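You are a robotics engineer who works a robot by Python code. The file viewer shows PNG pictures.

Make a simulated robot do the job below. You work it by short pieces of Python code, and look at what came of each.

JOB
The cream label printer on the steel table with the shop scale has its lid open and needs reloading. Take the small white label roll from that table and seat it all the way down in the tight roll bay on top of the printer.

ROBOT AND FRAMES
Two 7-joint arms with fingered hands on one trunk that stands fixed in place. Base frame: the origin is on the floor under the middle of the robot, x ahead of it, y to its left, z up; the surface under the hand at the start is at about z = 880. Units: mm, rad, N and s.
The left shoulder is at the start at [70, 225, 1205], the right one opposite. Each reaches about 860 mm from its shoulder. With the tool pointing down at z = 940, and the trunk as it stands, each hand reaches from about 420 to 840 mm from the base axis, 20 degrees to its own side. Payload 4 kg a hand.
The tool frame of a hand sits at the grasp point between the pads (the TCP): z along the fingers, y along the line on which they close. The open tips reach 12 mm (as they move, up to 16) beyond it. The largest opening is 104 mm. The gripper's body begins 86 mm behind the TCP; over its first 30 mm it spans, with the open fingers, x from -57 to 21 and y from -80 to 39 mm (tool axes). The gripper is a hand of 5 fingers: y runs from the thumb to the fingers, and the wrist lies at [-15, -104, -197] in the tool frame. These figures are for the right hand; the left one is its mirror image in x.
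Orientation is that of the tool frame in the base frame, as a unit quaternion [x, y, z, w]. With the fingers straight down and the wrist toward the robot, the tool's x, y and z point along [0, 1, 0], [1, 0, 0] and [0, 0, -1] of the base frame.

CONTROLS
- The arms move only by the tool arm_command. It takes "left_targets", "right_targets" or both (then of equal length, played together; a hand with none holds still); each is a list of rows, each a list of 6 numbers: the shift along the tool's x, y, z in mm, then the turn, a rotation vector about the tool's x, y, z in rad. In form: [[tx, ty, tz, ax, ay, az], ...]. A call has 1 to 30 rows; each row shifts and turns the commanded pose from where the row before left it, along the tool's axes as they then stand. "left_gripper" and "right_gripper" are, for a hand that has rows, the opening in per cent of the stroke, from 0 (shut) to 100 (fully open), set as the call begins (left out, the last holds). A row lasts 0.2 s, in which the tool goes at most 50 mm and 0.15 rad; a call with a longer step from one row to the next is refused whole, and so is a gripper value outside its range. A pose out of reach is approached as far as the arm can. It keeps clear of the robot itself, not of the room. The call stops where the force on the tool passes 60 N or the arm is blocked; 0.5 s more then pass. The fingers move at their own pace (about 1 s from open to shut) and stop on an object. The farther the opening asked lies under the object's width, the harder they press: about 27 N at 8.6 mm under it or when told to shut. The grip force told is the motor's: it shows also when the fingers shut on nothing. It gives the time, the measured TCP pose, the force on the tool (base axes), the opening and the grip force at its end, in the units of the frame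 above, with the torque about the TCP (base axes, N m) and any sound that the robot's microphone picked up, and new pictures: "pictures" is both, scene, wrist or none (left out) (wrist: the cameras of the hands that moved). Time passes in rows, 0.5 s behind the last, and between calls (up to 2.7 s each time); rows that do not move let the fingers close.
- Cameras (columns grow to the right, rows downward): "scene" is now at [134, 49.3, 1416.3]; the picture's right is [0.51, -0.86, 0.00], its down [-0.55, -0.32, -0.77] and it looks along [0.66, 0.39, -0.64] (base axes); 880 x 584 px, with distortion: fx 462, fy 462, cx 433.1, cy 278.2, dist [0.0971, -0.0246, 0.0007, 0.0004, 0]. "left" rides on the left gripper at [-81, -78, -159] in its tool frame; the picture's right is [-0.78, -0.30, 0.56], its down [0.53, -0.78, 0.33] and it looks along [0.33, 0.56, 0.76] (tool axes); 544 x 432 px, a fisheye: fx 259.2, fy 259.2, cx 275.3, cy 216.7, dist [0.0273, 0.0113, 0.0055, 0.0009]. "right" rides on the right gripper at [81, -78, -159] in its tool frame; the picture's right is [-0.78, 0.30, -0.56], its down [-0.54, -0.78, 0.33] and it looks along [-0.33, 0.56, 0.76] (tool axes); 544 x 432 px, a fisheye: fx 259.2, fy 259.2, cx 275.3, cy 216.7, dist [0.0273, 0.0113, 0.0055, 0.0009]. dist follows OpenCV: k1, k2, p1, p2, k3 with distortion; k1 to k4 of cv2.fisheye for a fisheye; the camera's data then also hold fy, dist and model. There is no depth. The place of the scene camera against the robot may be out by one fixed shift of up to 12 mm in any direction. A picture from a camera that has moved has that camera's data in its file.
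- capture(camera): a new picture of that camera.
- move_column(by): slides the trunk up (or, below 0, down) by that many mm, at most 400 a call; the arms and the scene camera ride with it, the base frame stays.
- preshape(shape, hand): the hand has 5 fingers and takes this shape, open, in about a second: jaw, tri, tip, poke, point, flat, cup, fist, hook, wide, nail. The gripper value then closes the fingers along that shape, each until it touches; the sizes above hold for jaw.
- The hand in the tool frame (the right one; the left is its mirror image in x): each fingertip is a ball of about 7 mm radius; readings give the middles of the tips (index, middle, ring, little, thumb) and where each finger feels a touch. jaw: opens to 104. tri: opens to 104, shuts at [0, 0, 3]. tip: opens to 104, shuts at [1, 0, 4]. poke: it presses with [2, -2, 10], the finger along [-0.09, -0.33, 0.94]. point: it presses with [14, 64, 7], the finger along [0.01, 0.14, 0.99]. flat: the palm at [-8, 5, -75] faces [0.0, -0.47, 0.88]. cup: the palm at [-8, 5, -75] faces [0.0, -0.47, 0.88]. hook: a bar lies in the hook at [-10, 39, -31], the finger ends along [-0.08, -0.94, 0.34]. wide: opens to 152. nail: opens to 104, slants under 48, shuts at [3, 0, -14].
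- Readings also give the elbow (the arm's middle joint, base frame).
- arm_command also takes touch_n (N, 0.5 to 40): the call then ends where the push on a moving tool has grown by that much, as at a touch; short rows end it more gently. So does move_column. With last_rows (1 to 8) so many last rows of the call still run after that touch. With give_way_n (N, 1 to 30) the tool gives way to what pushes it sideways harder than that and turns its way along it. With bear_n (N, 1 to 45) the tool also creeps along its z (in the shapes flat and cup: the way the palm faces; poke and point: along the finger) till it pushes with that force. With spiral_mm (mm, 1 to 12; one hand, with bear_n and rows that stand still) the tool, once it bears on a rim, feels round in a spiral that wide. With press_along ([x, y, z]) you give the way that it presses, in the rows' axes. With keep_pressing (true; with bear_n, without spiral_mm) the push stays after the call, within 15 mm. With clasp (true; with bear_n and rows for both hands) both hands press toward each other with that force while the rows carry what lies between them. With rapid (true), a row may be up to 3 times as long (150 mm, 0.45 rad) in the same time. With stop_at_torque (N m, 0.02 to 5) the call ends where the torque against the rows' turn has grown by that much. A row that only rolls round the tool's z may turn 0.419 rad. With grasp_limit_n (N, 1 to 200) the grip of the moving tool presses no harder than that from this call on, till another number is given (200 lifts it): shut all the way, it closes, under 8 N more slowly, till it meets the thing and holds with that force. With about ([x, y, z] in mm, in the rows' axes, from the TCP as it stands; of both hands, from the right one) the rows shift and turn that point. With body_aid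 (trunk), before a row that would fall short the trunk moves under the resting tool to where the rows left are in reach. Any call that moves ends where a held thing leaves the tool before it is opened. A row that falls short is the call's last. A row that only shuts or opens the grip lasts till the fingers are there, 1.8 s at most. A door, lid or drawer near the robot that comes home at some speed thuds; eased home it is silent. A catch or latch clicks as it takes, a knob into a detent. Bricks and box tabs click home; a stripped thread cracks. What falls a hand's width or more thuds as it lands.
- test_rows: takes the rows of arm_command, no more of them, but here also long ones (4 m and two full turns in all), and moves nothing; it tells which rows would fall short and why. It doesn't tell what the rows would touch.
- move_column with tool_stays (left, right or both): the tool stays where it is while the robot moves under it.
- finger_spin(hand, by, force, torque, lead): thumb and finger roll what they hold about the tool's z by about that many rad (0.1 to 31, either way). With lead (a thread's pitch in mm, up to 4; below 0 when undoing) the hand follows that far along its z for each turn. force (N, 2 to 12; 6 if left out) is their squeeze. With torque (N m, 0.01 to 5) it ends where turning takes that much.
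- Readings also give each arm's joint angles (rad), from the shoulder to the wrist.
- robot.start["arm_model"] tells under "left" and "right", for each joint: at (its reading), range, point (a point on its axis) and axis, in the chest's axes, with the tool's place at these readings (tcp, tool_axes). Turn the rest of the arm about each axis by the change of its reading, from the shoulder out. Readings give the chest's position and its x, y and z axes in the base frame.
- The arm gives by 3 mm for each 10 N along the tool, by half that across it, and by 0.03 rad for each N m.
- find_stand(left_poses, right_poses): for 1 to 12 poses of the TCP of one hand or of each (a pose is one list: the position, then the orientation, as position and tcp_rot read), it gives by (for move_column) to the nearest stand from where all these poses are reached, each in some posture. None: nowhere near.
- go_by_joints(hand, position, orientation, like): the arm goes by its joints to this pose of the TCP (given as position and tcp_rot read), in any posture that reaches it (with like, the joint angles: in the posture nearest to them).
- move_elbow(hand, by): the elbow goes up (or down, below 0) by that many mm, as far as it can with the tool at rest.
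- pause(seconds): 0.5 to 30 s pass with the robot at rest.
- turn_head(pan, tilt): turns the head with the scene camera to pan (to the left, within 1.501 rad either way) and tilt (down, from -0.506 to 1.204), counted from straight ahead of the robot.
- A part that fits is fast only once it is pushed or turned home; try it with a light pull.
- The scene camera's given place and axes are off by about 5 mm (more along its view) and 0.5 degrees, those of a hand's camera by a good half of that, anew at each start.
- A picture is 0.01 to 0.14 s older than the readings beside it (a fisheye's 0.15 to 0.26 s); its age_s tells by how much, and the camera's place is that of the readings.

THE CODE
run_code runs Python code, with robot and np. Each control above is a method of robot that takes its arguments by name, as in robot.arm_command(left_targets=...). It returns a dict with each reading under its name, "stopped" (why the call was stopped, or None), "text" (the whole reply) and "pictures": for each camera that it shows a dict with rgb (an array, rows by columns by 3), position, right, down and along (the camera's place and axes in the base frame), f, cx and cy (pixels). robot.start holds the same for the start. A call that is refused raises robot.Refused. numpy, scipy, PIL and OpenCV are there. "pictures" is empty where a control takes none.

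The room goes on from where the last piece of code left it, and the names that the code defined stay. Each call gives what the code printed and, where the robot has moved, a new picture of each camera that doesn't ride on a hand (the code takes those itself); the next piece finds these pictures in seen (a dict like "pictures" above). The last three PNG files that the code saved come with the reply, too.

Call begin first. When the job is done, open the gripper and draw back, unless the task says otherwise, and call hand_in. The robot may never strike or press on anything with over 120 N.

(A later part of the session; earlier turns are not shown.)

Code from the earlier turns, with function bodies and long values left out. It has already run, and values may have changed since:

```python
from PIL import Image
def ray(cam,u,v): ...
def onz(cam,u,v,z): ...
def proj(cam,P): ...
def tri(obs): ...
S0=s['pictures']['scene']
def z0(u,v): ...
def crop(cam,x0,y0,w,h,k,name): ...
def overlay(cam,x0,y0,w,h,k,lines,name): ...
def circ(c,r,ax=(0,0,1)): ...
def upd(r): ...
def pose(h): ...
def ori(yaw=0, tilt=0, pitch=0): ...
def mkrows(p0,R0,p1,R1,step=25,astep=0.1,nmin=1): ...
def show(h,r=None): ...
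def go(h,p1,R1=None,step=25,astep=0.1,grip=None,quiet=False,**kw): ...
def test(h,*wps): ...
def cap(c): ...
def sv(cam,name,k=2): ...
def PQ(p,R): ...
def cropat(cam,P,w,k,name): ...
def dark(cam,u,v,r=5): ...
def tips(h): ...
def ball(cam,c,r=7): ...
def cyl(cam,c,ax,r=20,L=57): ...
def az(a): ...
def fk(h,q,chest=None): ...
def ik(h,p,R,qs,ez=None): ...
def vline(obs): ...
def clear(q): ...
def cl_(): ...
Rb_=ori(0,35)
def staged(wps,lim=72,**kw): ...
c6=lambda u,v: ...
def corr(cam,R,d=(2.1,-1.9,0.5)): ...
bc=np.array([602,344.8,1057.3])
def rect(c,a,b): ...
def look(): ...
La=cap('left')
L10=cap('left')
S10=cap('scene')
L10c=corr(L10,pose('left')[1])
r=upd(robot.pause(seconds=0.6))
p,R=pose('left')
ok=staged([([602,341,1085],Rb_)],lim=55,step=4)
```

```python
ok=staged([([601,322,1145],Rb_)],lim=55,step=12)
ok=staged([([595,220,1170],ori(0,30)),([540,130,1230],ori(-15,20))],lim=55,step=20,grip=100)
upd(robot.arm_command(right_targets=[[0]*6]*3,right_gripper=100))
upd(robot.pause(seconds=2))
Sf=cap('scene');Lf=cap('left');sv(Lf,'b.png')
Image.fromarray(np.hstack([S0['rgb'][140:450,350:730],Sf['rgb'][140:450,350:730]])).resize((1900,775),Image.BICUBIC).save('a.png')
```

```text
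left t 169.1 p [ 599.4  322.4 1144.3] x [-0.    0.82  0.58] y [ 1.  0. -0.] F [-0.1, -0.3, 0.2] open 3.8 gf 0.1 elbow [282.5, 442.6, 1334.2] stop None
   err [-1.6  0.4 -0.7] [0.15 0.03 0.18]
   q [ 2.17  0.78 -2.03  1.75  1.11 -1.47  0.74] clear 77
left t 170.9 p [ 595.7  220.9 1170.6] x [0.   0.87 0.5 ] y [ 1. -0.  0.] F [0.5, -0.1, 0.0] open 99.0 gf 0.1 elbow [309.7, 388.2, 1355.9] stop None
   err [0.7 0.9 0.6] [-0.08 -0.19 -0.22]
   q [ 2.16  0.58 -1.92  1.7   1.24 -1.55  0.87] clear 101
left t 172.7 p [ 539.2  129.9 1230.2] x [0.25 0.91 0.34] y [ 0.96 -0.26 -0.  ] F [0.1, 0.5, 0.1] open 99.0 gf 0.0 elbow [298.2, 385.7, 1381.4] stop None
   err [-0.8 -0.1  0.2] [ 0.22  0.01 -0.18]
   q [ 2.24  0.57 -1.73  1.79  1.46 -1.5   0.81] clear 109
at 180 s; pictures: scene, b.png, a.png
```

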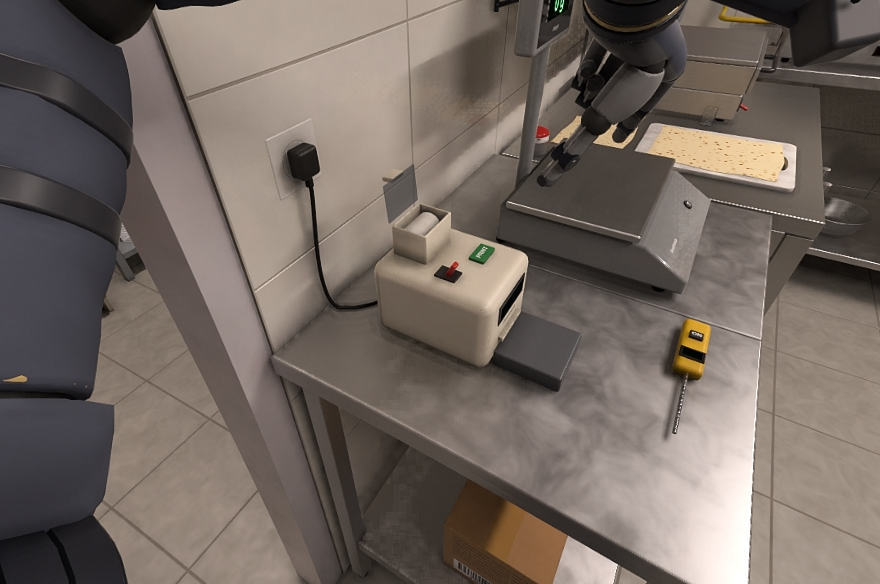

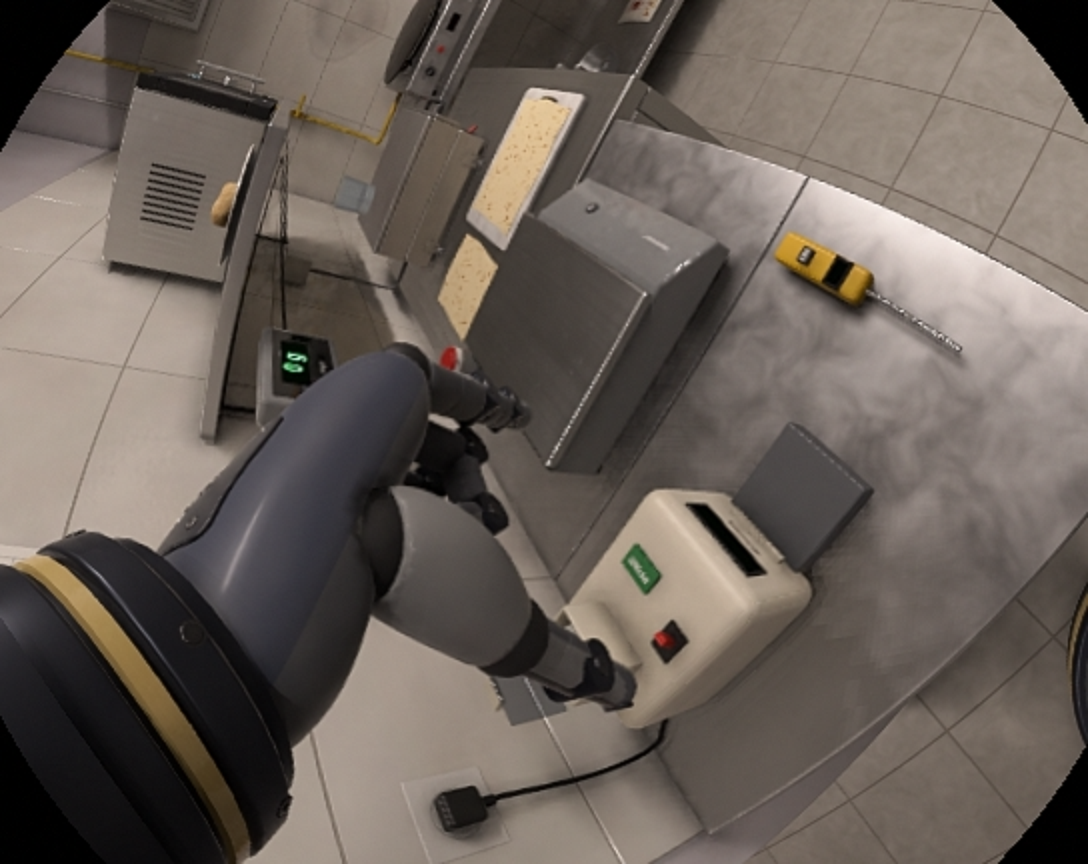

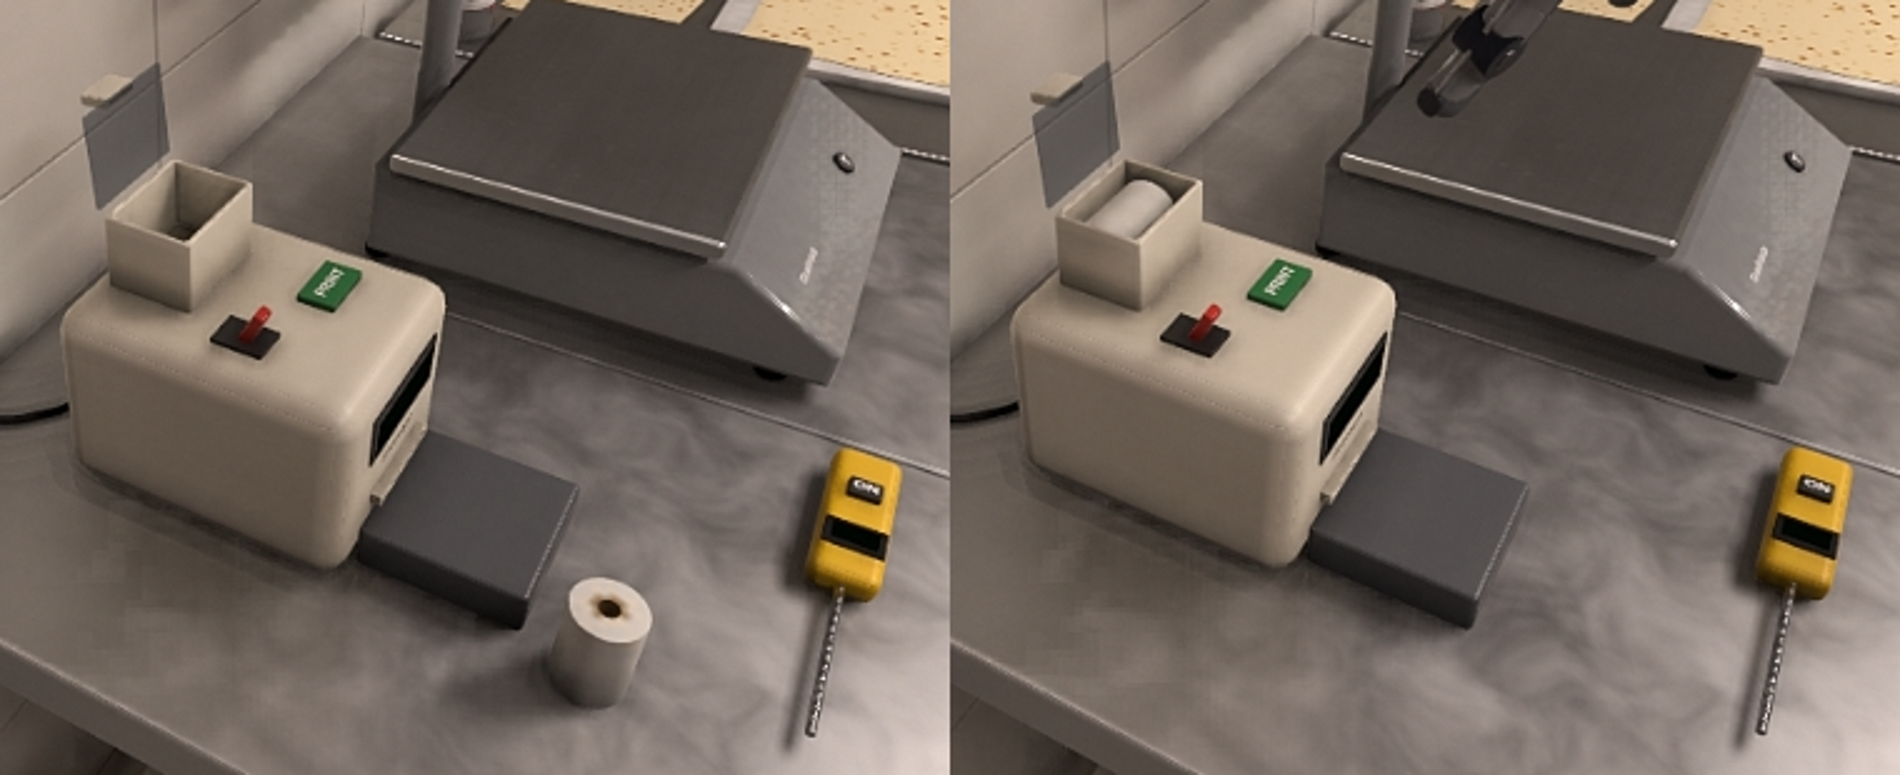

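Request:
hand_in()

```text
Handed in.
```

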